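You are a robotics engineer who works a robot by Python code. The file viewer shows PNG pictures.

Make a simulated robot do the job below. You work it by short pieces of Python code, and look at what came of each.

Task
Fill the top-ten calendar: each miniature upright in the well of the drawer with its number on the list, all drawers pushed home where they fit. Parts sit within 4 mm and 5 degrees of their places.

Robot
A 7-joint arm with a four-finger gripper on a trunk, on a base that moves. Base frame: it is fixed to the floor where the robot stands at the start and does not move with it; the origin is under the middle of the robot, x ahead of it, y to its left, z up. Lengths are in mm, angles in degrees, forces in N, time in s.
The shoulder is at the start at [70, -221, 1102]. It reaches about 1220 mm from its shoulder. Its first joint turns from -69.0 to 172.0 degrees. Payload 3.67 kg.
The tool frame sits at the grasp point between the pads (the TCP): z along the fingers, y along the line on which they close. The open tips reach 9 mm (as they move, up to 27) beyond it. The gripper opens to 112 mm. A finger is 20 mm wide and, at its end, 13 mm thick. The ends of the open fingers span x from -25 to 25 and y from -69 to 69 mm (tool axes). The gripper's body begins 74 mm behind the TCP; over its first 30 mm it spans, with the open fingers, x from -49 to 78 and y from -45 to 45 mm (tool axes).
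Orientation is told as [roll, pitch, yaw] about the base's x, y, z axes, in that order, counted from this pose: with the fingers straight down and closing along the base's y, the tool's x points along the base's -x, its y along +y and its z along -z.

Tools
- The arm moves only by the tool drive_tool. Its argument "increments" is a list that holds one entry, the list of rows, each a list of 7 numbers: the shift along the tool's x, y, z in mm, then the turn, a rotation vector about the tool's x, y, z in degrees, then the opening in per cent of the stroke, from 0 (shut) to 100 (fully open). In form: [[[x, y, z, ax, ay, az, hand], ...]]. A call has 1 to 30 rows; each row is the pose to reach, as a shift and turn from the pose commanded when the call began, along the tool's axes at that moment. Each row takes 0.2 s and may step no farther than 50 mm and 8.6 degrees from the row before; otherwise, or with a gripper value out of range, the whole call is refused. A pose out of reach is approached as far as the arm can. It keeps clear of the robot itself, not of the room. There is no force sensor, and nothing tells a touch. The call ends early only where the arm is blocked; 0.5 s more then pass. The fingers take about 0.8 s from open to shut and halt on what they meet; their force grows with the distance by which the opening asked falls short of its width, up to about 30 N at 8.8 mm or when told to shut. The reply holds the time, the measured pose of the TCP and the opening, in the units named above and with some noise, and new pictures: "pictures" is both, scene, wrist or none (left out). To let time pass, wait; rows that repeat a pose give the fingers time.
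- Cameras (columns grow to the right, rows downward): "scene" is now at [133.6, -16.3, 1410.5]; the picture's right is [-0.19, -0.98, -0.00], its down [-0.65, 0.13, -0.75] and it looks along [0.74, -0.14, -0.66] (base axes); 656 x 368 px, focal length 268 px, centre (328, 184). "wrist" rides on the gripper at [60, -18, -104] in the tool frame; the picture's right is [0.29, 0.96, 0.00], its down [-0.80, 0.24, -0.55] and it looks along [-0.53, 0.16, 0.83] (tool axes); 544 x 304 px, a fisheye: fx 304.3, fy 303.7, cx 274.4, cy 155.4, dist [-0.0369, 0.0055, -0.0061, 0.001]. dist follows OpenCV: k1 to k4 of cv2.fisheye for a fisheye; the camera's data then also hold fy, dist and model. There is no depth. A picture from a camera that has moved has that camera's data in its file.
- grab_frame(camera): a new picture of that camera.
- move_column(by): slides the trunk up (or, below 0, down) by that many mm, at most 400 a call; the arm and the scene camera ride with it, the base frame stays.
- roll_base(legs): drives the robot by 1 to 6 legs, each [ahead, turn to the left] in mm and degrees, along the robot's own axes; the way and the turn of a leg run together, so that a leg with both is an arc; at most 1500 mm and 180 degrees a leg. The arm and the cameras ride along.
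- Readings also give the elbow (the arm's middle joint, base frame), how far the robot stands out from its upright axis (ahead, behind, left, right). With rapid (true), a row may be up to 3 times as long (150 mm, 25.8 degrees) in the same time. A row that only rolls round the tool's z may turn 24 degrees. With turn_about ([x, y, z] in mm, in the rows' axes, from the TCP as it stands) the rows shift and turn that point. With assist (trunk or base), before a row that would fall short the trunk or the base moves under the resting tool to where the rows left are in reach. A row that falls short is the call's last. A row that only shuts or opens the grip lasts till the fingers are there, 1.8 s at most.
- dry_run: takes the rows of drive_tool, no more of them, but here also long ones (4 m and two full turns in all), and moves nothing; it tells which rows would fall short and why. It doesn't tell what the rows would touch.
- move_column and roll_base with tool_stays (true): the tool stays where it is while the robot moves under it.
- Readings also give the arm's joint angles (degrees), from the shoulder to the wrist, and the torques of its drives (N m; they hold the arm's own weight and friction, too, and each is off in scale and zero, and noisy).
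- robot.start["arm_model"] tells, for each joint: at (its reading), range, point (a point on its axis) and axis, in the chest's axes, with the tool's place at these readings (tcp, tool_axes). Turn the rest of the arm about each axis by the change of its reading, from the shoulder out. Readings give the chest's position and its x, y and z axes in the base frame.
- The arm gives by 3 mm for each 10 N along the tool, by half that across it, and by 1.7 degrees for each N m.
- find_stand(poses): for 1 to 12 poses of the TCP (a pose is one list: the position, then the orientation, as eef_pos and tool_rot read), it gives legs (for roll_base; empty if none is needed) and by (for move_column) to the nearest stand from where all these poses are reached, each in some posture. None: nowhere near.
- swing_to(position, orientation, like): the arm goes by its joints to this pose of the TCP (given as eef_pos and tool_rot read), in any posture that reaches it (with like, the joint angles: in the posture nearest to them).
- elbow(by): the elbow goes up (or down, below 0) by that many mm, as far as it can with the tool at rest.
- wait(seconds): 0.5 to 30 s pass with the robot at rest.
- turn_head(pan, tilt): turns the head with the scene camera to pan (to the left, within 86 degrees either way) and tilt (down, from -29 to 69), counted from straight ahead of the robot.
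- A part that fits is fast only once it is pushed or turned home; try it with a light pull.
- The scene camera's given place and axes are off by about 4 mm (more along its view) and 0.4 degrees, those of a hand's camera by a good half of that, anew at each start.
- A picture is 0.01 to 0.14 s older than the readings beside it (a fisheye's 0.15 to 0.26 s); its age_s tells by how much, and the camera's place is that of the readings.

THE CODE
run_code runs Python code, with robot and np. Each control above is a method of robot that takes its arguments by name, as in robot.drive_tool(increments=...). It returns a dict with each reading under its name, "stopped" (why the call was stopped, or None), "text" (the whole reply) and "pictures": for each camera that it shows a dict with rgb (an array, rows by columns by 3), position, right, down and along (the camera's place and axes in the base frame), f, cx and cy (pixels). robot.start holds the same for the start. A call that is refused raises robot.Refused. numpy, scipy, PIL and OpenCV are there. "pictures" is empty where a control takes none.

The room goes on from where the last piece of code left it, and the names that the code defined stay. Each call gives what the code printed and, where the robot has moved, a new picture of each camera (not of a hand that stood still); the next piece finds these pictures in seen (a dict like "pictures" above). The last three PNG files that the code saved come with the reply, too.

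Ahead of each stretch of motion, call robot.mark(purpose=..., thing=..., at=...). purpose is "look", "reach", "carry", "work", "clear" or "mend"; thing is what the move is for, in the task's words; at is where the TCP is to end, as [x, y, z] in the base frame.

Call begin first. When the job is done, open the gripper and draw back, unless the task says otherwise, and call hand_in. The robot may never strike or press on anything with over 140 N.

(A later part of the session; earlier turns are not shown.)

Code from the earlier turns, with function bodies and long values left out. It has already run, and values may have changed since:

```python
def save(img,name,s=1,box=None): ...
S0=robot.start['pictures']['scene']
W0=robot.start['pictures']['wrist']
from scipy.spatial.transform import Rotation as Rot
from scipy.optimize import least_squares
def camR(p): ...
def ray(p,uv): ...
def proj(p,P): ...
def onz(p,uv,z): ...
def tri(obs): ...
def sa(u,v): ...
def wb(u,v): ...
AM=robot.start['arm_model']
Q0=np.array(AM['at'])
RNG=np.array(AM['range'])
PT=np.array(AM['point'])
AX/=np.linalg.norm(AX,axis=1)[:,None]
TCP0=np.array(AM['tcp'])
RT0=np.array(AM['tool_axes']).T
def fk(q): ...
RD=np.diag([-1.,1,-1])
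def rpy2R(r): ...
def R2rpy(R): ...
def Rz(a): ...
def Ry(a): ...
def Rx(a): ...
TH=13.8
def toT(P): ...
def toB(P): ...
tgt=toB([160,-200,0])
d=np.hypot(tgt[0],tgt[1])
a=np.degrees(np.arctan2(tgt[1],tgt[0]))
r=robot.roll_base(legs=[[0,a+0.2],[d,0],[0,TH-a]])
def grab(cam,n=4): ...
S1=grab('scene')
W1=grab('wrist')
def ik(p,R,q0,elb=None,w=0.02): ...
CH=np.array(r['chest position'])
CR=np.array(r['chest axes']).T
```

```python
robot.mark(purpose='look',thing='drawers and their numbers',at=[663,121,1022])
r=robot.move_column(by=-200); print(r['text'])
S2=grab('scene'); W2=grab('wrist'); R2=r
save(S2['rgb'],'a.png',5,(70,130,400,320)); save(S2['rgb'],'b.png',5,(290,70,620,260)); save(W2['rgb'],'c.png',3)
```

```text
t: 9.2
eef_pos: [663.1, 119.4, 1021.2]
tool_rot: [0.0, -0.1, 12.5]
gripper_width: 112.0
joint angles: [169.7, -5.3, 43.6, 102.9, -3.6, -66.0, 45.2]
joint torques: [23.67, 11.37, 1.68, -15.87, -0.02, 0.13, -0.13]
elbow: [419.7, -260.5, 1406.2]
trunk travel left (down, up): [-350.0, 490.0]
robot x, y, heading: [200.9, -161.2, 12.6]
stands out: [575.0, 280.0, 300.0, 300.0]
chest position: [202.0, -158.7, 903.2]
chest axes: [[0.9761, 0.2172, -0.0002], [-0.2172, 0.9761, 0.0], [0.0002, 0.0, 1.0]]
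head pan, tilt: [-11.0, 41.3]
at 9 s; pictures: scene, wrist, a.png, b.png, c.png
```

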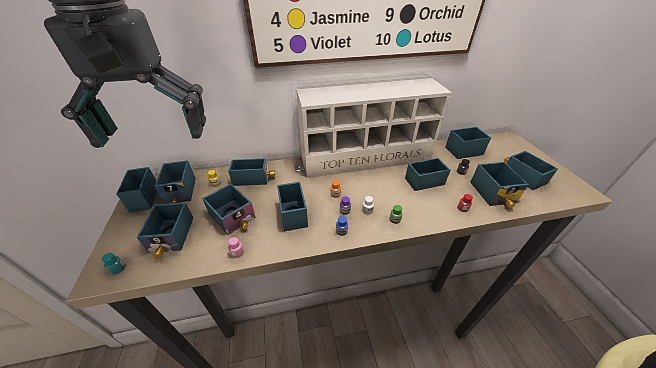

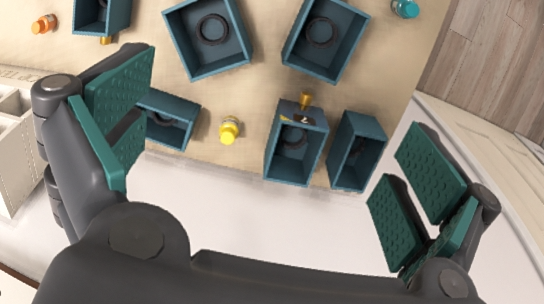

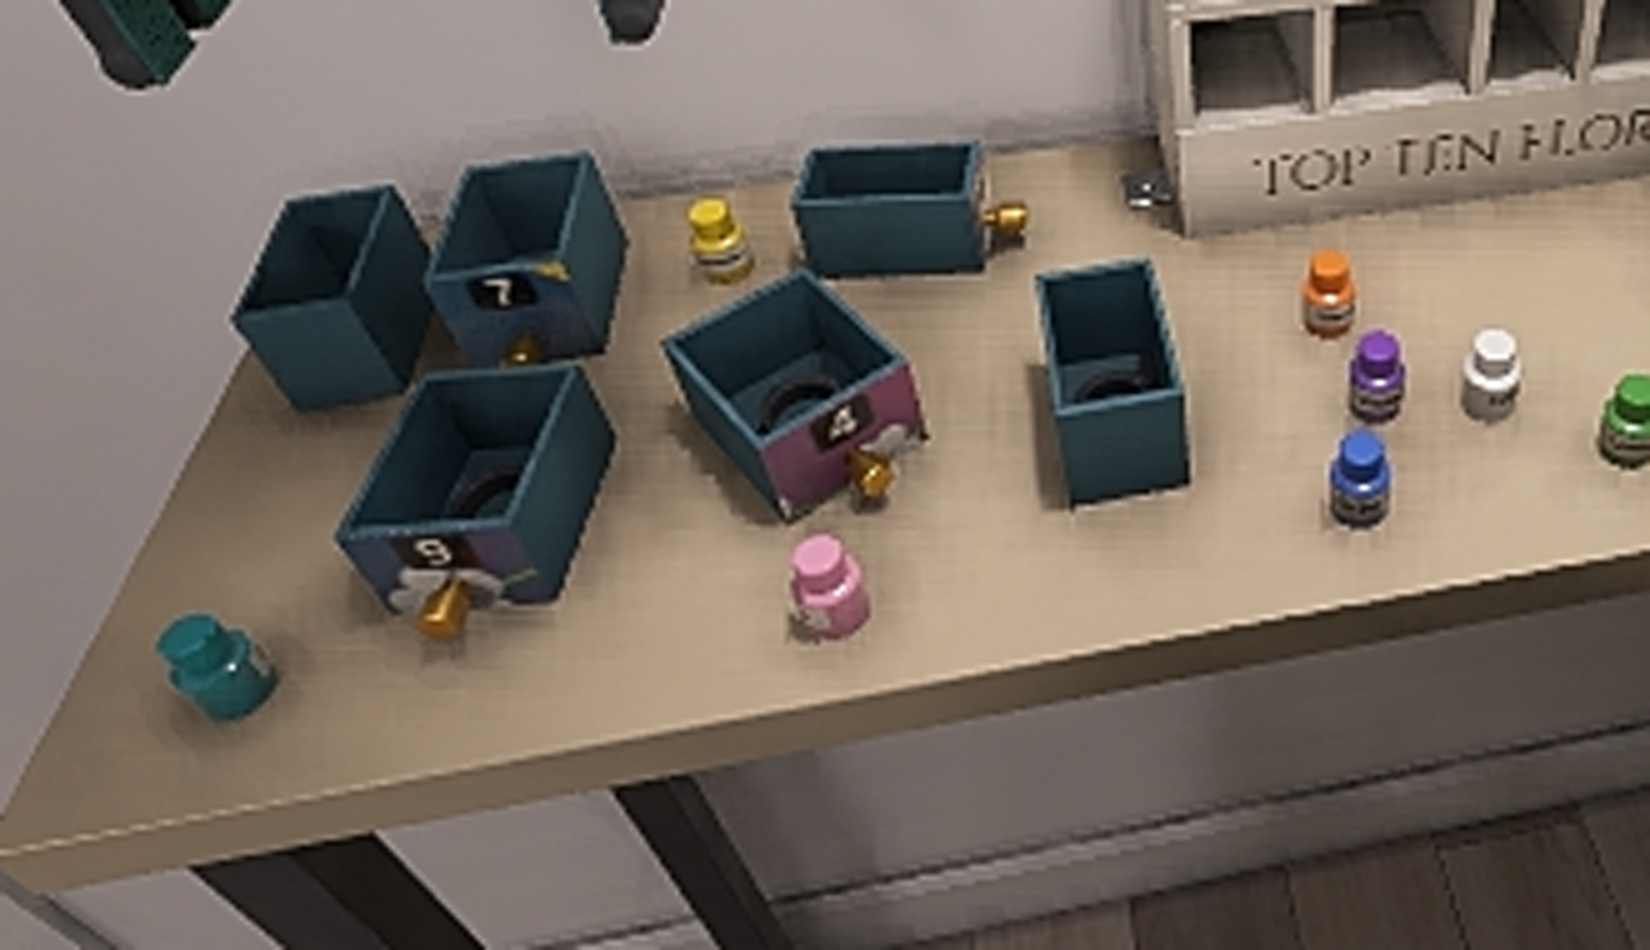

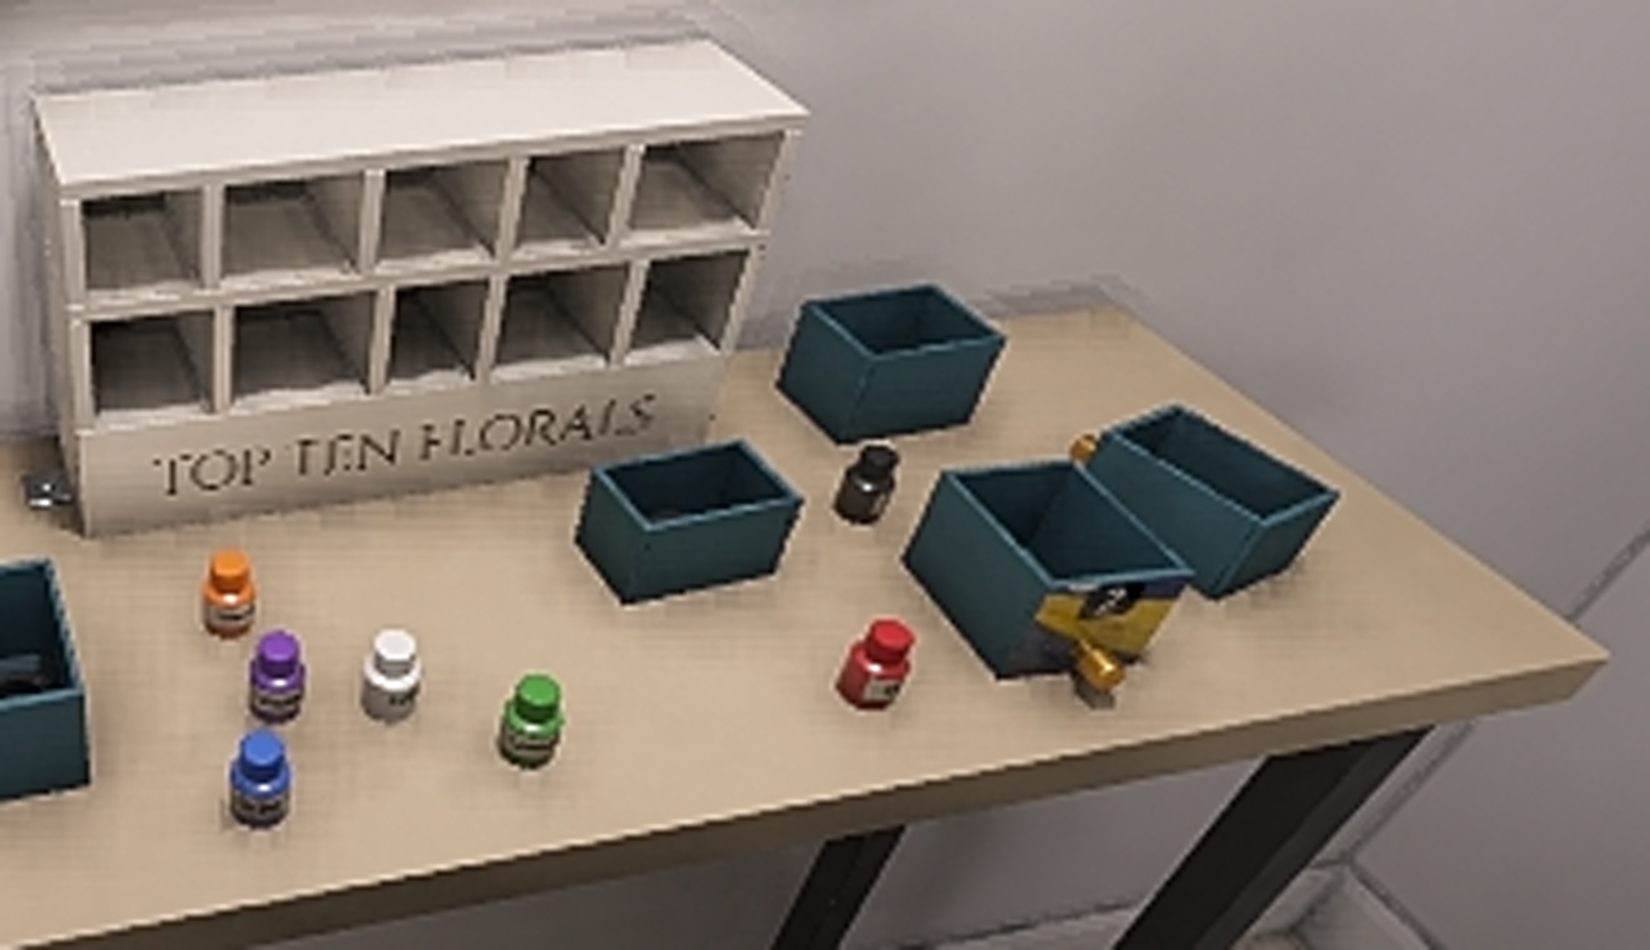

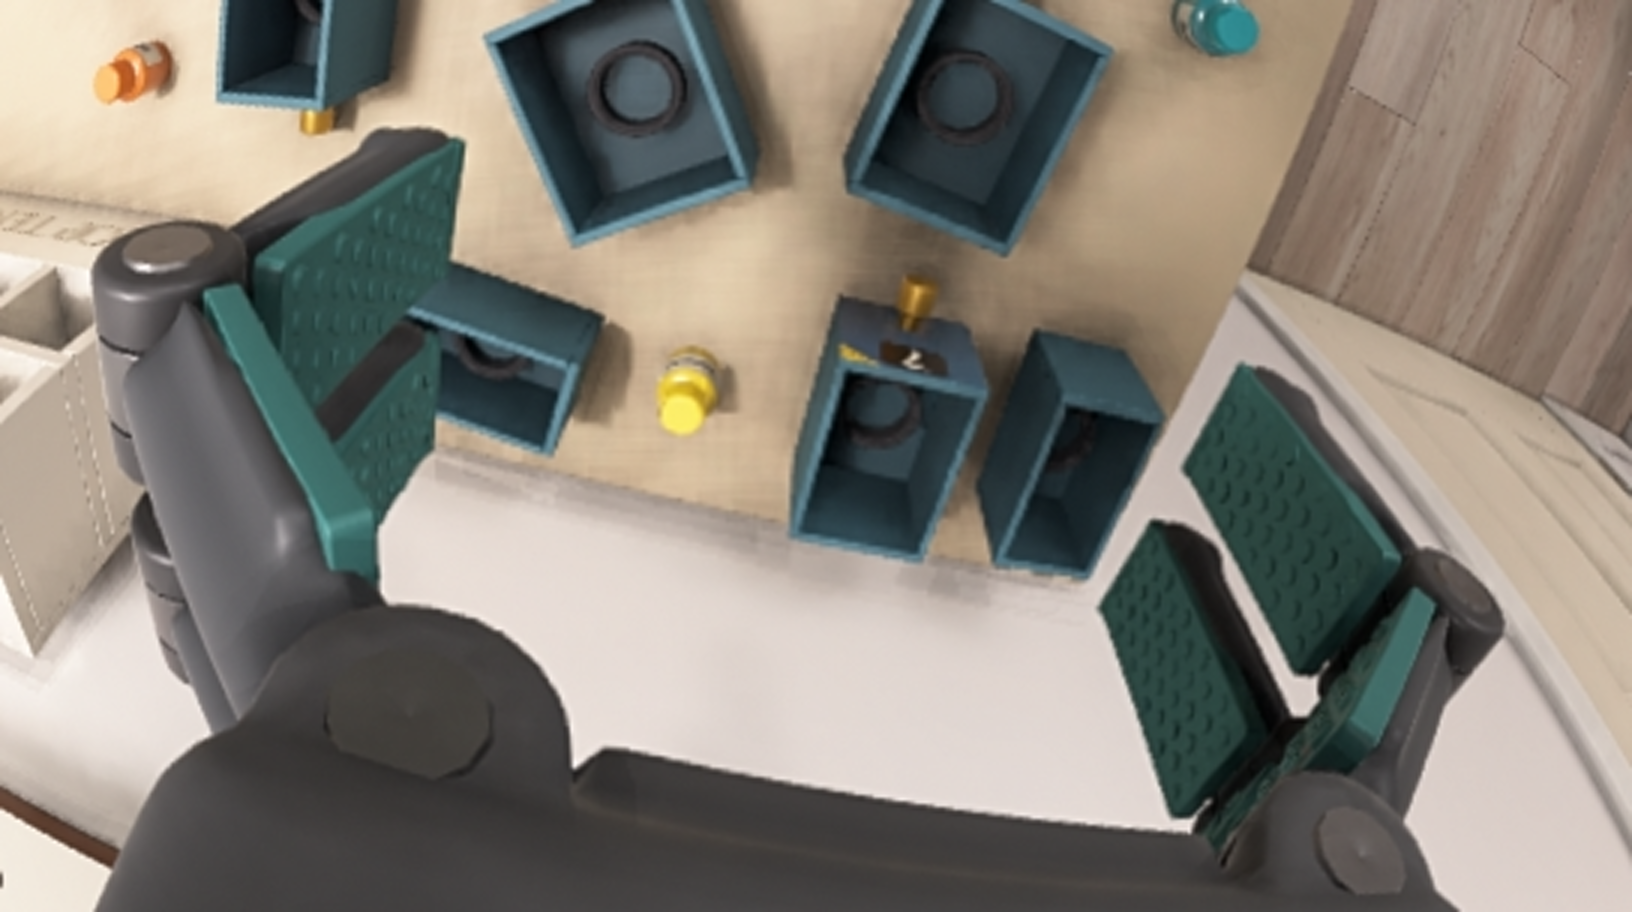

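```python
def mk(off,s): return lambda u,v:(off[0]+(u+.5)/s-.5,off[1]+(v+.5)/s-.5)
a2=mk((70,130),5); b2=mk((290,70),5); w2=mk((0,0),3); a1=mk((125,200),6); b1=mk((295,140),6)
PICS={'S0':S0,'S1':S1,'S2':S2,'W0':W0,'W1':W1,'W2':W2}
# corner code: (sx front=+1, sy left of the knob direction=+1, top)
OB=[]
def add(pic,f,d,lst):
    for c,uv in lst: OB.append((pic,d,c,f(*uv)))
add('S2',a2,'A',[((-1,1,1),(234,318)),((-1,-1,1),(349,299)),((1,-1,1),(393,185)),((1,1,1),(288,195)),((-1,1,0),(298,410)),((-1,-1,0),(403,391))])
add('S2',a2,'B',[((1,-1,1),(427,276)),((1,1,1),(562,257)),((-1,1,1),(590,152)),((-1,-1,1),(465,164)),((1,1,0),(605,353)),((-1,1,0),(628,243))])
add('S2',a2,'C',[((1,-1,1),(337,537)),((1,1,1),(511,527)),((-1,1,1),(583,366)),((-1,-1,1),(423,373)),((1,1,0),(556,601)),((-1,1,0),(616,438))])
add('S2',a2,'D',[((-1,-1,1),(663,343)),((-1,1,1),(806,270)),((1,1,1),(910,358)),((1,-1,1),(763,441)),((1,-1,0),(790,521)),((1,1,0),(927,436))])
add('S2',a2,'E',[((-1,-1,1),(793,205)),((1,-1,1),(972,202)),((1,1,1),(980,141)),((-1,1,1),(810,147)),((-1,-1,0),(811,277)),((1,-1,0),(984,272))])
add('S2',a2,'F',[((-1,1,1),(1054,411)),((-1,-1,1),(1183,389)),((1,-1,1),(1151,259)),((1,1,1),(1036,274)),((-1,1,0),(1071,507)),((-1,-1,0),(1190,484))])
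add('S2',b2,'G',[((-1,1,1),(594,463)),((1,1,1),(741,441)),((1,-1,1),(803,499)),((-1,-1,1),(648,529)),((-1,1,0),(576,540)),((-1,-1,0),(622,604)),((1,-1,0),(773,572))])
add('S2',b2,'H',[((-1,1,1),(803,299)),((1,1,1),(933,283)),((1,-1,1),(1006,339)),((-1,-1,1),(873,356)),((-1,1,0),(778,385)),((-1,-1,0),(838,443)),((1,-1,0),(965,422))])
add('S2',b2,'I',[((-1,-1,1),(943,471)),((-1,1,1),(1079,461)),((1,1,1),(1194,572)),((1,-1,1),(1051,586)),((-1,-1,0),(904,559)),((1,-1,0),(1000,678))])
add('S2',b2,'J',[((1,1,1),(1098,436)),((1,-1,1),(1177,405)),((-1,-1,1),(1339,494)),((-1,1,1),(1261,523)),((-1,1,0),(1217,598))])
add('W2',w2,'A',[((-1,-1,1),(1062,387)),((-1,1,1),(1165,415)),((1,-1,1),(995,572)),((1,1,1),(1088,580)),((-1,-1,0),(1038,329)),((-1,1,0),(1125,349))])
add('W2',w2,'B',[((1,1,1),(838,360)),((1,-1,1),(987,393)),((-1,1,1),(789,539)),((-1,-1,1),(922,562)),((1,1,0),(838,296)),((1,-1,0),(965,322))])
add('W2',w2,'C',[((-1,1,1),(846,190)),((-1,-1,1),(1007,256)),((1,-1,1),(1114,50))])
add('W2',w2,'D',[((-1,-1,1),(752,187)),((-1,1,1),(574,247)),((1,1,1),(485,37))])
add('W2',w2,'E',[((-1,-1,1),(583,367)),((-1,1,1),(552,456)),((-1,-1,0),(604,319))])
add('W2',w2,'F',[((1,-1,1),(217,102)),((1,1,1),(325,109))])
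add('W0',wb,'D',[((-1,-1,1),(830,430)),((-1,1,1),(733,492)),((1,1,1),(635,368))])
add('W0',wb,'C',[((-1,1,1),(901,421)),((-1,-1,1),(1029,437))])
add('W0',wb,'A',[((1,-1,1),(1101,666)),((1,1,1),(1187,667))])
add('S1',a1,'C',[((1,-1,1),(344,570)),((-1,1,1),(550,378)),((-1,-1,1),(403,384))])
add('S1',a1,'F',[((1,-1,1),(1086,261)),((1,1,1),(976,279)),((-1,1,0),(1016,510)),((-1,-1,0),(1124,487))])
add('S1',b1,'H',[((-1,1,1),(811,297)),((1,1,1),(947,272)),((1,-1,1),(1012,344)),((-1,-1,0),(848,441))])
add('S1',b1,'J',[((1,-1,1),(1176,423)),((-1,-1,1),(1319,537)),((-1,1,0),(1200,631))])
add('S0',sa,'H',[((1,1,1),(1216,228)),((1,-1,1),(1263,263)),((-1,-1,0),(1170,338))])
add('S0',sa,'F',[((1,-1,1),(708,491)),((1,1,1),(640,513)),((-1,1,0),(692,652))])
add('S0',sa,'A',[((1,-1,1),(158,520)),((1,1,1),(89,537)),((-1,1,0),(131,682))])
# parameter store: name -> [value, prior mean, prior sd]
PAR={}
def setp(n,v,sd=None,mu=None):
    v=np.atleast_1d(np.array(v,float)); PAR[n]=[v.copy(),v.copy() if mu is None else np.atleast_1d(np.array(mu,float)),np.full(len(v),1e3) if sd is None else np.ones(len(v))*sd]
def V(n): return PAR[n][0]
setp('mS',np.zeros(6),[3,3,5,.4,.4,.4]); setp('mW',np.zeros(6),[2,2,3,.25,.25,.25]); setp('zt',805); setp('L',76)
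def addpic(n,p,sd=(.7,.7,.7,.07,.07,.07)):
    PICS[n]=p; setp('p'+n,np.zeros(6),np.array(sd))
for n in list(PICS): addpic(n,PICS[n])
def cam(n):
    "corrected camera in the table frame"
    p=PICS[n] if isinstance(n,str) else n
    m=V('mW' if p.get('model')=='fisheye' else 'mS')+(V('p'+n) if isinstance(n,str) else 0)
    if '_R' not in p: p['_R']=Rz(-TH)@camR(p); p['_o']=toT(p['position'])
    R=p['_R']@Rot.from_rotvec(np.radians(m[3:])).as_matrix(); q={k:v for k,v in p.items() if k[0]!='_'}
    q.update(position=p['_o']+p['_R']@m[:3],right=R[:,0],down=R[:,1],along=R[:,2]); return q
for d,(x,y,a) in dict(A=(793,73,0),B=(792,0,180),C=(656,-8,180),D=(680,-114,220),E=(788,-152,-100),F=(668,-237,0),G=(695,-531,-90),H=(800,-703,-90),I=(638,-664,180),J=(664,-767,20)).items():
    setp('d'+d,[x,y,a]); setp('s'+d,[50,48])
def dpt(d,P):
    x,y,a=V('d'+d); return np.asarray(P,float)@Rz(a).T+[x,y,V('zt')[0]]
def dcorner(d,c):
    w,h=V('s'+d); return dpt(d,[c[0]*V('L')[0]/2,c[1]*w/2,c[2]*h])
def solve(names,resf,loss='soft_l1',nfev=30):
    sz=[len(V(n)) for n in names]; ix=np.cumsum([0]+sz)
    mu=np.concatenate([PAR[n][1] for n in names]); sd=np.concatenate([PAR[n][2] for n in names])
    def put(x):
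        for i,n in enumerate(names): PAR[n][0]=x[ix[i]:ix[i+1]].copy()
    def f(x):
        put(x); e=resf(); e=np.sign(e)*np.sqrt(2*(np.sqrt(1+e**2)-1)) if loss else e
        return np.concatenate([e,(x-mu)/sd])
    s=least_squares(f,np.concatenate([V(n) for n in names]),max_nfev=nfev,diff_step=None,method='lm'if 0 else 'trf',x_scale='jac'); put(s.x)
    C=np.sqrt(np.diag(np.linalg.pinv(s.jac.T@s.jac)))
    return {n:C[ix[i]:ix[i+1]] for i,n in enumerate(names)}
def res():
    cs={n:cam(n) for n in PICS}
    return np.concatenate([(proj(cs[p],dcorner(d,c))-uv)/.4 for p,d,c,uv in OB])
sd=solve(list(PAR),res)
np.set_printoptions(precision=2)
print(np.std(res())*.4)
for n in PAR: print(n,V(n),sd[n])
```

```text
0.4248450068214532
mS [-3.05  1.39 -0.11 -0.05 -0.19 -0.32] [2.19 2.11 2.88 0.14 0.16 0.16]
mW [-1.59  0.32 -0.75 -0.05 -0.24 -0.05] [1.7  1.7  2.47 0.16 0.16 0.18]
zt [819.48] [2.79]
L [73.87] [0.35]
pS0 [-0.1   0.03  0.2   0.   -0.01 -0.01] [0.65 0.64 0.66 0.06 0.06 0.06]
pS1 [-0.11  0.07 -0.55 -0.01 -0.01 -0.05] [0.62 0.62 0.61 0.06 0.05 0.06]
pS2 [ 0.04 -0.02  0.35  0.    0.01  0.06] [0.62 0.62 0.61 0.06 0.05 0.05]
pW0 [-0.23 -0.2  -0.16  0.02 -0.03 -0.  ] [0.64 0.63 0.67 0.06 0.06 0.07]
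pW1 [-0. -0.  0.  0.  0.  0.] [0.7  0.7  0.7  0.07 0.07 0.07]
pW2 [ 0.03  0.24  0.12 -0.02  0.01 -0.  ] [0.63 0.62 0.67 0.07 0.07 0.07]
dA [763.94  73.75   3.24] [2.22 1.99 0.35]
sA [38.73 50.09] [0.4  0.57]
dB [771.85   3.43 182.13] [2.23 1.93 0.32]
sB [48.94 51.47] [0.41 0.64]
dC [651.75  -2.71 173.24] [2.07 1.83 0.3 ]
sC [54.77 40.27] [0.42 0.75]
dD [ 676.61 -107.26  213.06] [2.12 1.84 0.31]
sD [59.14 40.66] [0.51 0.79]
dE [ 780.55 -143.17  -98.83] [2.37 1.97 0.6 ]
sE [39.64 39.82] [0.77 0.78]
dF [ 653.23 -224.63    1.63] [2.2  1.96 0.38]
sF [44.6  50.26] [0.47 0.69]
dG [ 693.01 -523.24  -86.07] [2.9  2.86 0.67]
sG [44.38 41.69] [0.98 0.86]
dH [ 784.29 -679.83  -87.92] [3.43 3.52 0.56]
sH [54.36 49.55] [0.93 0.77]
dI [ 630.74 -650.43  175.5 ] [3.17 3.51 0.62]
sI [60.3  49.31] [1.15 0.93]
dJ [ 661.93 -756.23   14.5 ] [3.44 3.86 0.69]
sJ [52.75 38.61] [1.48 1.02]
at 9 s; pictures: none, as the robot has not moved
```

```python
save(S2['rgb'],'a.png',10,(292,72,457,182))
save(S2['rgb'],'b.png',14,(320,172,410,242))
save(W2['rgb'],'c.png',9,(180,0,360,160))
```

```text
at 9 s; pictures: a.png, b.png, c.png
```

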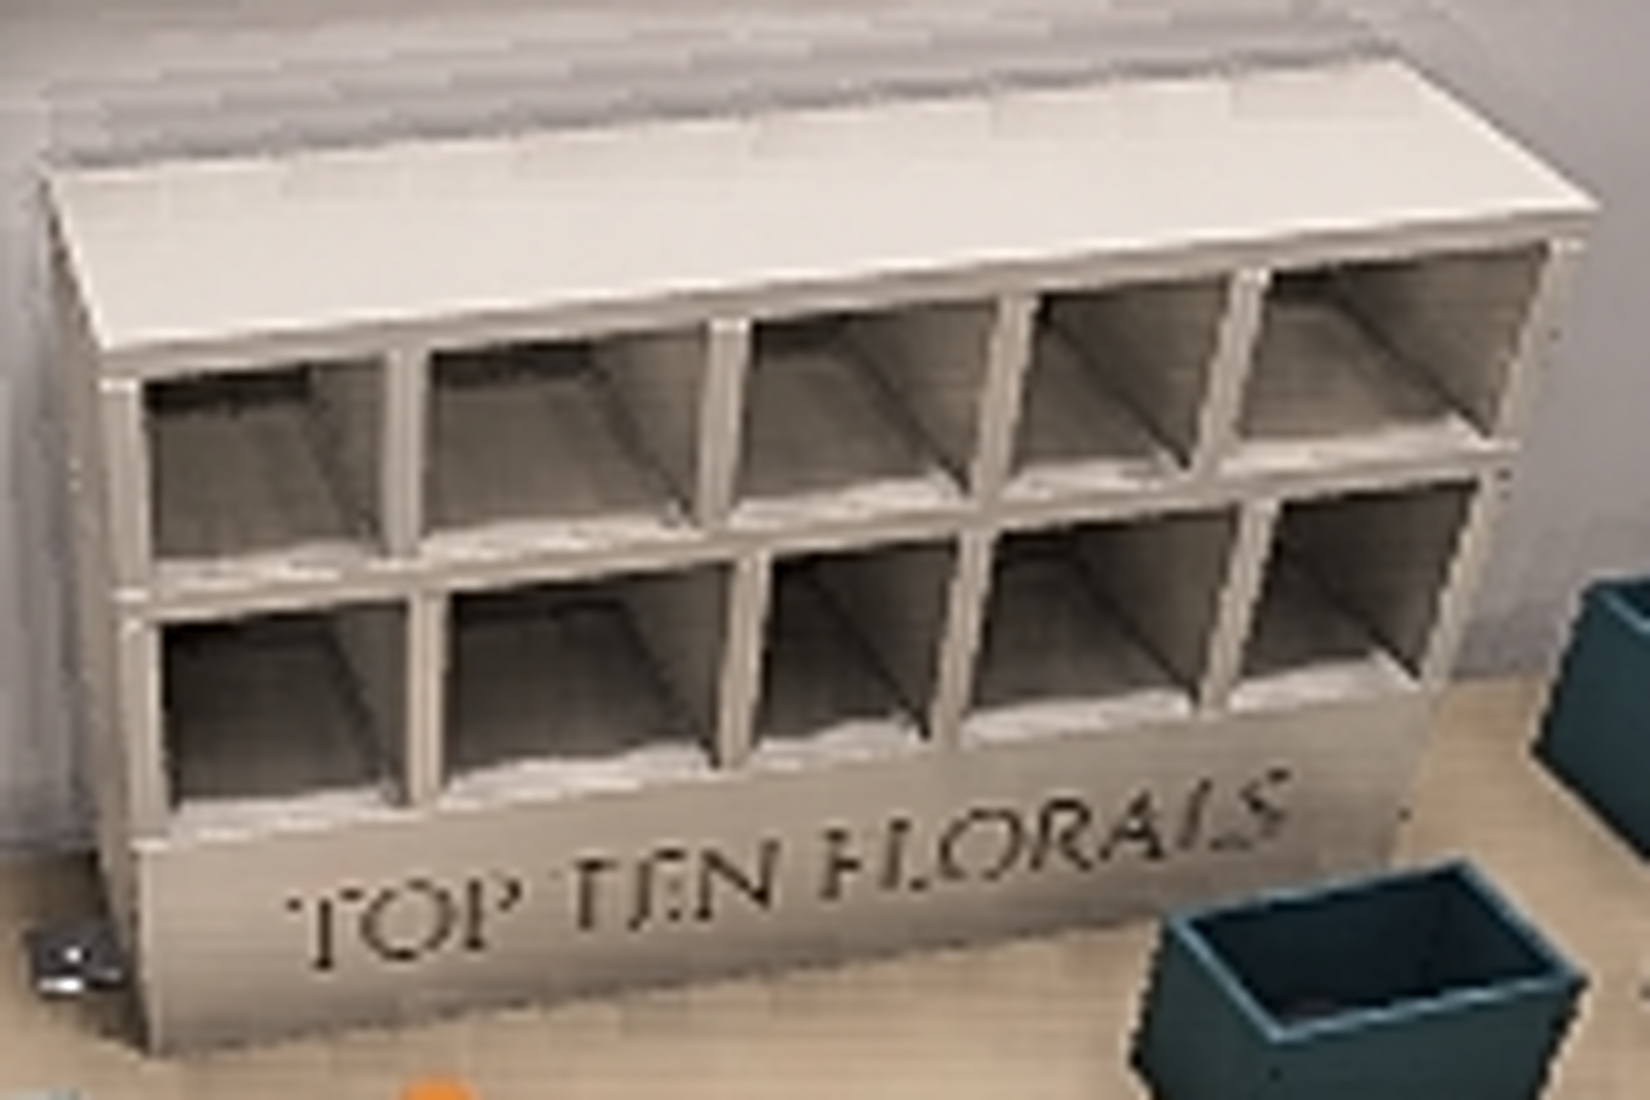

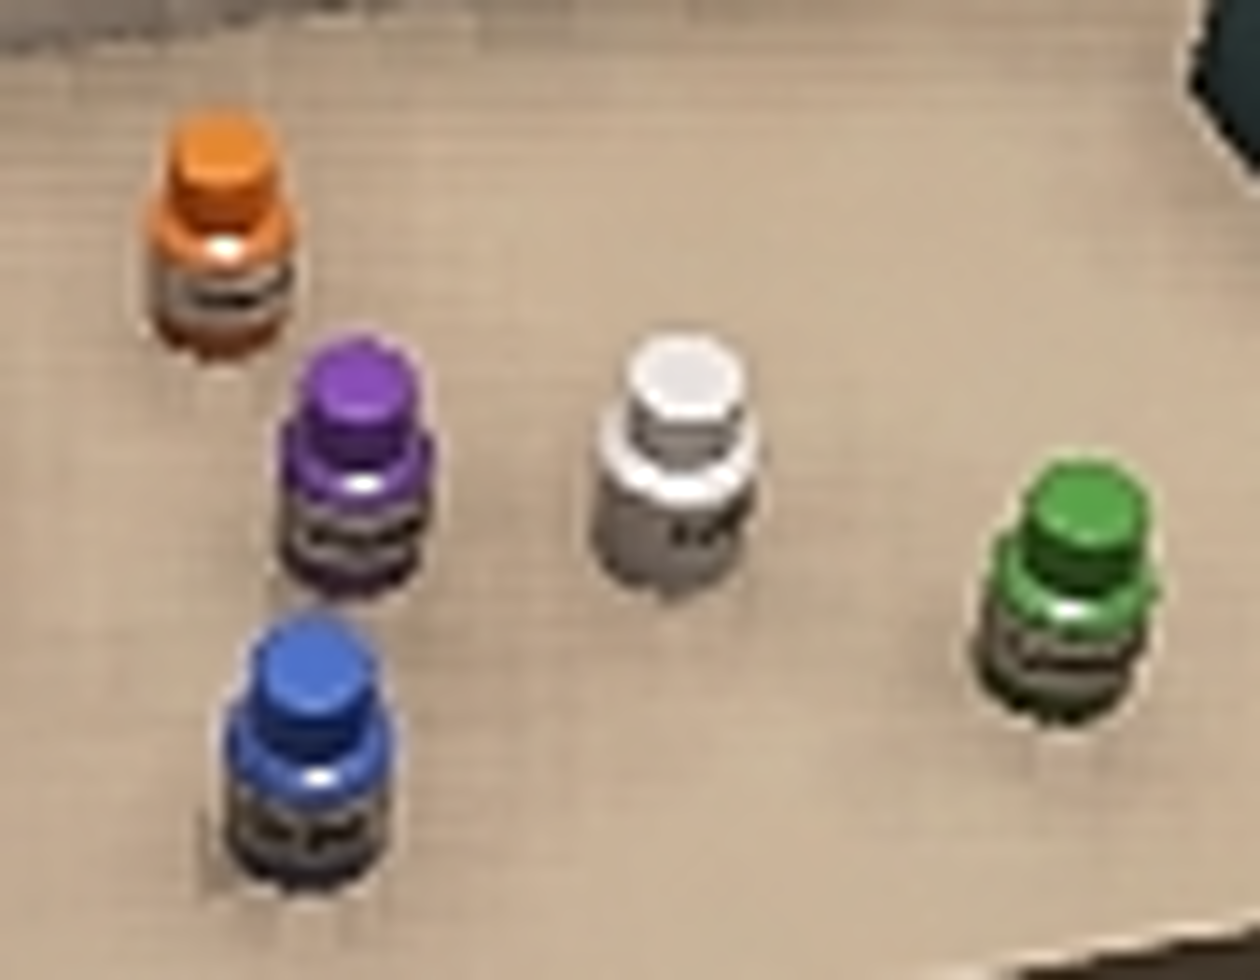

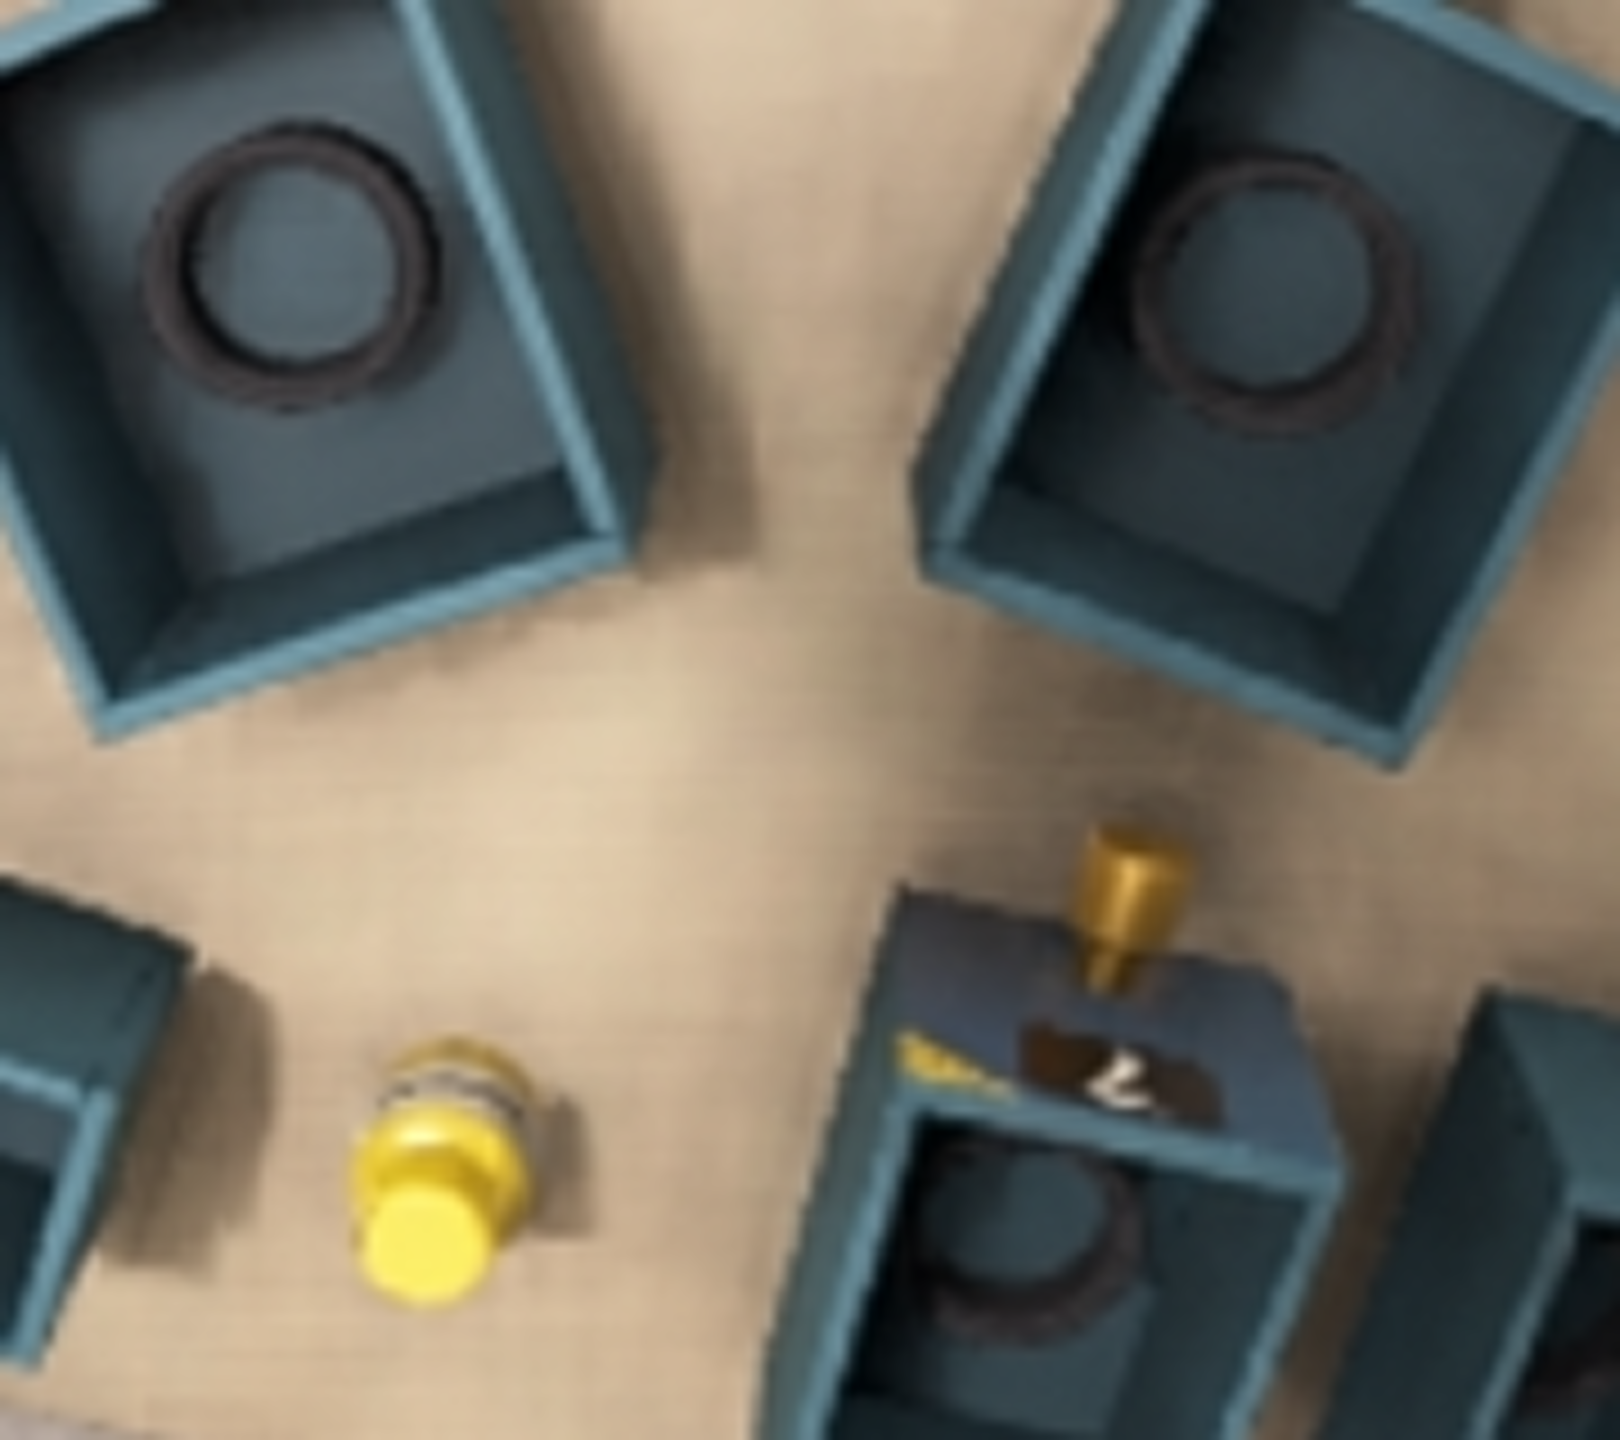

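```python
c2=mk((292,72),10)
CO=[]
for pic,f,l in [('S2',c2,[((0,0,0),(150,1053)),((0,0,1),(103,351)),((0,1,1),(1603,207)),((1,0,1),(45,176)),((1,1,1),(1397,58))]),
 ('S1',b1,[((0,0,0),(99,553)),((0,1,0),(710,450)),((0,0,1),(77,285)),((0,1,1),(797,178)),((1,0,1),(50,157)),((1,1,1),(710,71))]),
 ('S0',sa,[((0,0,0),(702,470)),((0,0,1),(693,255)),((0,1,1),(1125,148)),((1,0,1),(641,189)),((1,1,1),(1058,96))])]:
    for c,uv in l: CO.append((pic,c,f(*uv)))
setp('cab',[765,-275,0]); setp('cs',[80,305,170])
def cpt(P):
    x,y,a=V('cab'); return np.asarray(P,float)@Rz(a).T+[x,y,V('zt')[0]]
BO=[]
for pic,f,l in [('S2',a2,dict(teal=(189,637),pink=(818,554),yellow=(709,210),orange=(1329,262),violet=(1379,346),white=(1494,345),blue=(1361,447))),('S2',b2,dict(green=(538,690),red=(890,632),black=(880,455))),
 ('S1',a1,dict(teal=(218,675),pink=(785,590),yellow=(654,188),orange=(1257,252),violet=(1304,351),white=(1415,349),blue=(1286,468),green=(1549,400))),('S1',b1,dict(red=(867,693),black=(877,476))),
 ('W2',w2,dict(yellow=(682,412),orange=(110,83),teal=(1236,32))),('W0',wb,dict(teal=(1157,212),pink=(695,187),yellow=(842,592),blue=(336,236),green=(184,268),red=(30,296)))]:
    for b,uv in l.items():
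        BO.append((pic,b,f(*uv)))
        if 'b'+b not in PAR: setp('b'+b,onz(cam(pic),f(*uv),850)[:2])
setp('bh',33)
def res():
    cs={n:cam(n) for n in PICS}
    e=[(proj(cs[p],dcorner(d,c))-uv)/.4 for p,d,c,uv in OB]
    e+=[(proj(cs[p],cpt(V('cs')*c*[1,-1,1]))-uv)/.4 for p,c,uv in CO]
    e+=[(proj(cs[p],[*V('b'+b),V('zt')[0]+V('bh')[0]])-uv)/.4 for p,b,uv in BO]
    return np.concatenate(e)
sd=solve(list(PAR),res)
print(np.std(res())*.4)
for n in PAR: print(n,V(n),sd[n])
def oncab(c,uv,x=0):
    o,d=ray(c,uv); R=Rz(V('cab')[2]); o=(o-cpt([0,0,0]))@R; d=d@R; return o+d*(x-o[0])/d[0]
c=cam('S2')
print('top',[oncab(c,c2(*u))[1:] for u in [(143,480),(385,450),(425,450),(703,420),(742,420),(985,390),(1025,385),(1212,370),(1250,365),(1520,335)]])
print('bot',[oncab(c,c2(*u))[1:] for u in [(165,720),(408,690),(445,690),(726,660),(760,655),(945,630),(980,625),(1218,600),(1255,595),(1448,580)]])
print('z',[oncab(c,c2(*u))[1:] for u in [(280,372),(280,584),(280,612),(280,832),(1380,258),(1380,458),(1380,487),(1330,697)]])
# table edge and wall
for uv in [a2(0,855),b2(1608,655),b2(1100,305),a2(630,200)]: print(onz(c,uv,V('zt')[0]))
c=cam('W2'); w9=mk((180,0),9); zt=V('zt')[0]
for z in (6,10):
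  for d,pts in [('D',[(142,270),(438,265),(290,128),(290,415),(185,268),(398,265)]),('C',[(1130,290),(1420,295),(1275,160),(1275,435),(1165,290),(1372,290)])]:
    x,y,a=V('d'+d); print(d,z,[((onz(c,w9(*u),zt+z)-[x,y,zt])@Rz(a))[:2] for u in pts])
print([onz(c,w9(*u),zt+V('bh')[0]) for u in [(360,1245),(492,1245)]],[onz(c,w9(*u),zt+20) for u in [(352,1170),(530,1170)]])
```

```text
0.39372472188315255
mS [-3.1   0.56  0.14 -0.2  -0.2  -0.25] [2.12 2.04 2.76 0.12 0.15 0.15]
mW [-1.23 -0.07 -0.66 -0.05 -0.24 -0.11] [1.67 1.68 2.45 0.15 0.14 0.17]
zt [819.1] [2.69]
L [73.84] [0.31]
pS0 [-0.14 -0.05  0.18  0.01 -0.01 -0.02] [0.64 0.63 0.64 0.05 0.05 0.06]
pS1 [-0.05 -0.01 -0.42 -0.   -0.01 -0.02] [0.6  0.61 0.58 0.06 0.05 0.05]
pS2 [ 0.02  0.09  0.25 -0.01  0.    0.04] [0.6  0.61 0.59 0.06 0.05 0.05]
pW0 [-0.2  -0.08 -0.16  0.02 -0.04 -0.01] [0.62 0.63 0.65 0.06 0.06 0.06]
pW1 [ 0. -0. -0.  0.  0. -0.] [0.7  0.7  0.7  0.07 0.07 0.07]
pW2 [ 0.05  0.07  0.13 -0.02  0.02  0.  ] [0.62 0.61 0.65 0.07 0.06 0.06]
dA [763.4   73.97   3.25] [2.16 1.87 0.34]
sA [38.73 50.25] [0.38 0.56]
dB [771.32   3.69 182.14] [2.17 1.86 0.31]
sB [48.93 51.45] [0.39 0.63]
dC [651.16  -2.55 173.22] [2.04 1.75 0.29]
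sC [54.65 40.73] [0.4  0.72]
dD [ 676.15 -107.    213.02] [2.1  1.8  0.31]
sD [59.14 40.91] [0.5  0.79]
dE [ 780.07 -142.86  -98.95] [2.32 1.94 0.59]
sE [39.74 39.67] [0.75 0.77]
dF [ 652.78 -224.29    1.55] [2.19 1.92 0.38]
sF [44.6  50.24] [0.46 0.68]
dG [ 691.76 -522.35  -86.09] [2.84 2.7  0.67]
sG [44.21 41.67] [0.98 0.86]
dH [ 782.41 -678.36  -87.89] [3.32 3.27 0.56]
sH [54.18 49.31] [0.91 0.76]
dI [ 629.59 -649.29  175.5 ] [3.11 3.26 0.62]
sI [60.14 49.27] [1.14 0.93]
dJ [ 660.58 -754.93   14.52] [3.36 3.58 0.67]
sJ [52.82 38.28] [1.45 0.98]
cab [ 759.6  -267.15    0.48] [2.47 2.09 0.28]
cs [ 82.5  307.14 169.98] [1.07 1.47 0.88]
bteal [594.61  68.14] [2.09 1.82]
bpink [ 585.27 -121.2 ] [2.15 1.81]
byellow [779.75 -66.53] [2.27 1.9 ]
borange [ 692.81 -318.16] [2.39 2.21]
bviolet [ 642.12 -325.76] [2.49 2.18]
bwhite [ 633.75 -369.21] [2.55 2.28]
bblue [ 594.44 -306.73] [2.36 2.09]
bgreen [ 600.61 -413.88] [2.55 2.36]
bred [ 601.19 -558.64] [2.85 2.84]
bblack [ 705.79 -622.31] [3.25 3.18]
bh [31.35] [0.72]
top [array([ -5.85, 142.79]), array([-53.62, 143.82]), array([-61.66, 142.93]), array([-118.58,  143.16]), array([-126.82,  142.27]), array([-178.38,  143.3 ]), array([-187.01,  143.49]), array([-228.31,  142.49]), array([-236.73,  142.73]), array([-298.06,  143.16])]
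bot [array([-7.44, 88.16]), array([-58.87,  88.43]), array([-66.86,  87.35]), array([-128.72,   86.48]), array([-136.33,   86.72]), array([-178.32,   87.46]), array([-186.35,   87.67]), array([-242.39,   86.81]), array([-251.2 ,   86.96]), array([-298.66,   84.86])]
z [array([-33.13, 162.21]), array([-32.18, 116.85]), array([-32.05, 110.46]), array([-30.93,  56.5 ]), array([-260.35,  163.45]), array([-272.95,  117.69]), array([-274.9 ,  110.59]), array([-277.06,   57.06])]
[549.78 117.88 819.1 ]
[ 554.51 -870.63  819.1 ]
[ 843.75 -863.73  819.1 ]
[839.6  -15.72 819.1 ]
D 6 [array([ 6.19, 16.71]), array([ -5.49, -14.88]), array([15.34, -4.95]), array([-16.08,   7.05]), array([ 4.53, 11.99]), array([ -3.92, -10.69])]
C 6 [array([-6.48, 14.38]), array([  6.63, -15.21]), array([13.86,  6.  ]), array([-15.28,  -7.36]), array([-4.9 , 10.86]), array([  4.8 , -10.06])]
D 10 [array([ 6.49, 15.49]), array([ -5.04, -15.67]), array([15.52, -5.88]), array([-15.49,   5.96]), array([ 4.85, 10.84]), array([ -3.5 , -11.55])]
C 10 [array([-5.96, 15.01]), array([  6.97, -14.19]), array([14.1 ,  6.74]), array([-14.65,  -6.44]), array([-4.4 , 11.54]), array([ 5.17, -9.11])]
[array([782.89, -74.2 , 850.46]), array([778.78, -58.94, 850.46])] [array([779.8, -77.6, 839.1]), array([774.2 , -56.55, 839.1 ])]
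at 9 s; pictures: none, as the robot has not moved
```

```python
save(S1['rgb'],'a.png',6,(235,0,495,165))
save(S2['rgb'],'b.png',9,(40,0,220,160))
save(S1['rgb'],'c.png',3,(100,200,656,368))
```

```text
at 9 s; pictures: a.png, b.png, c.png
```

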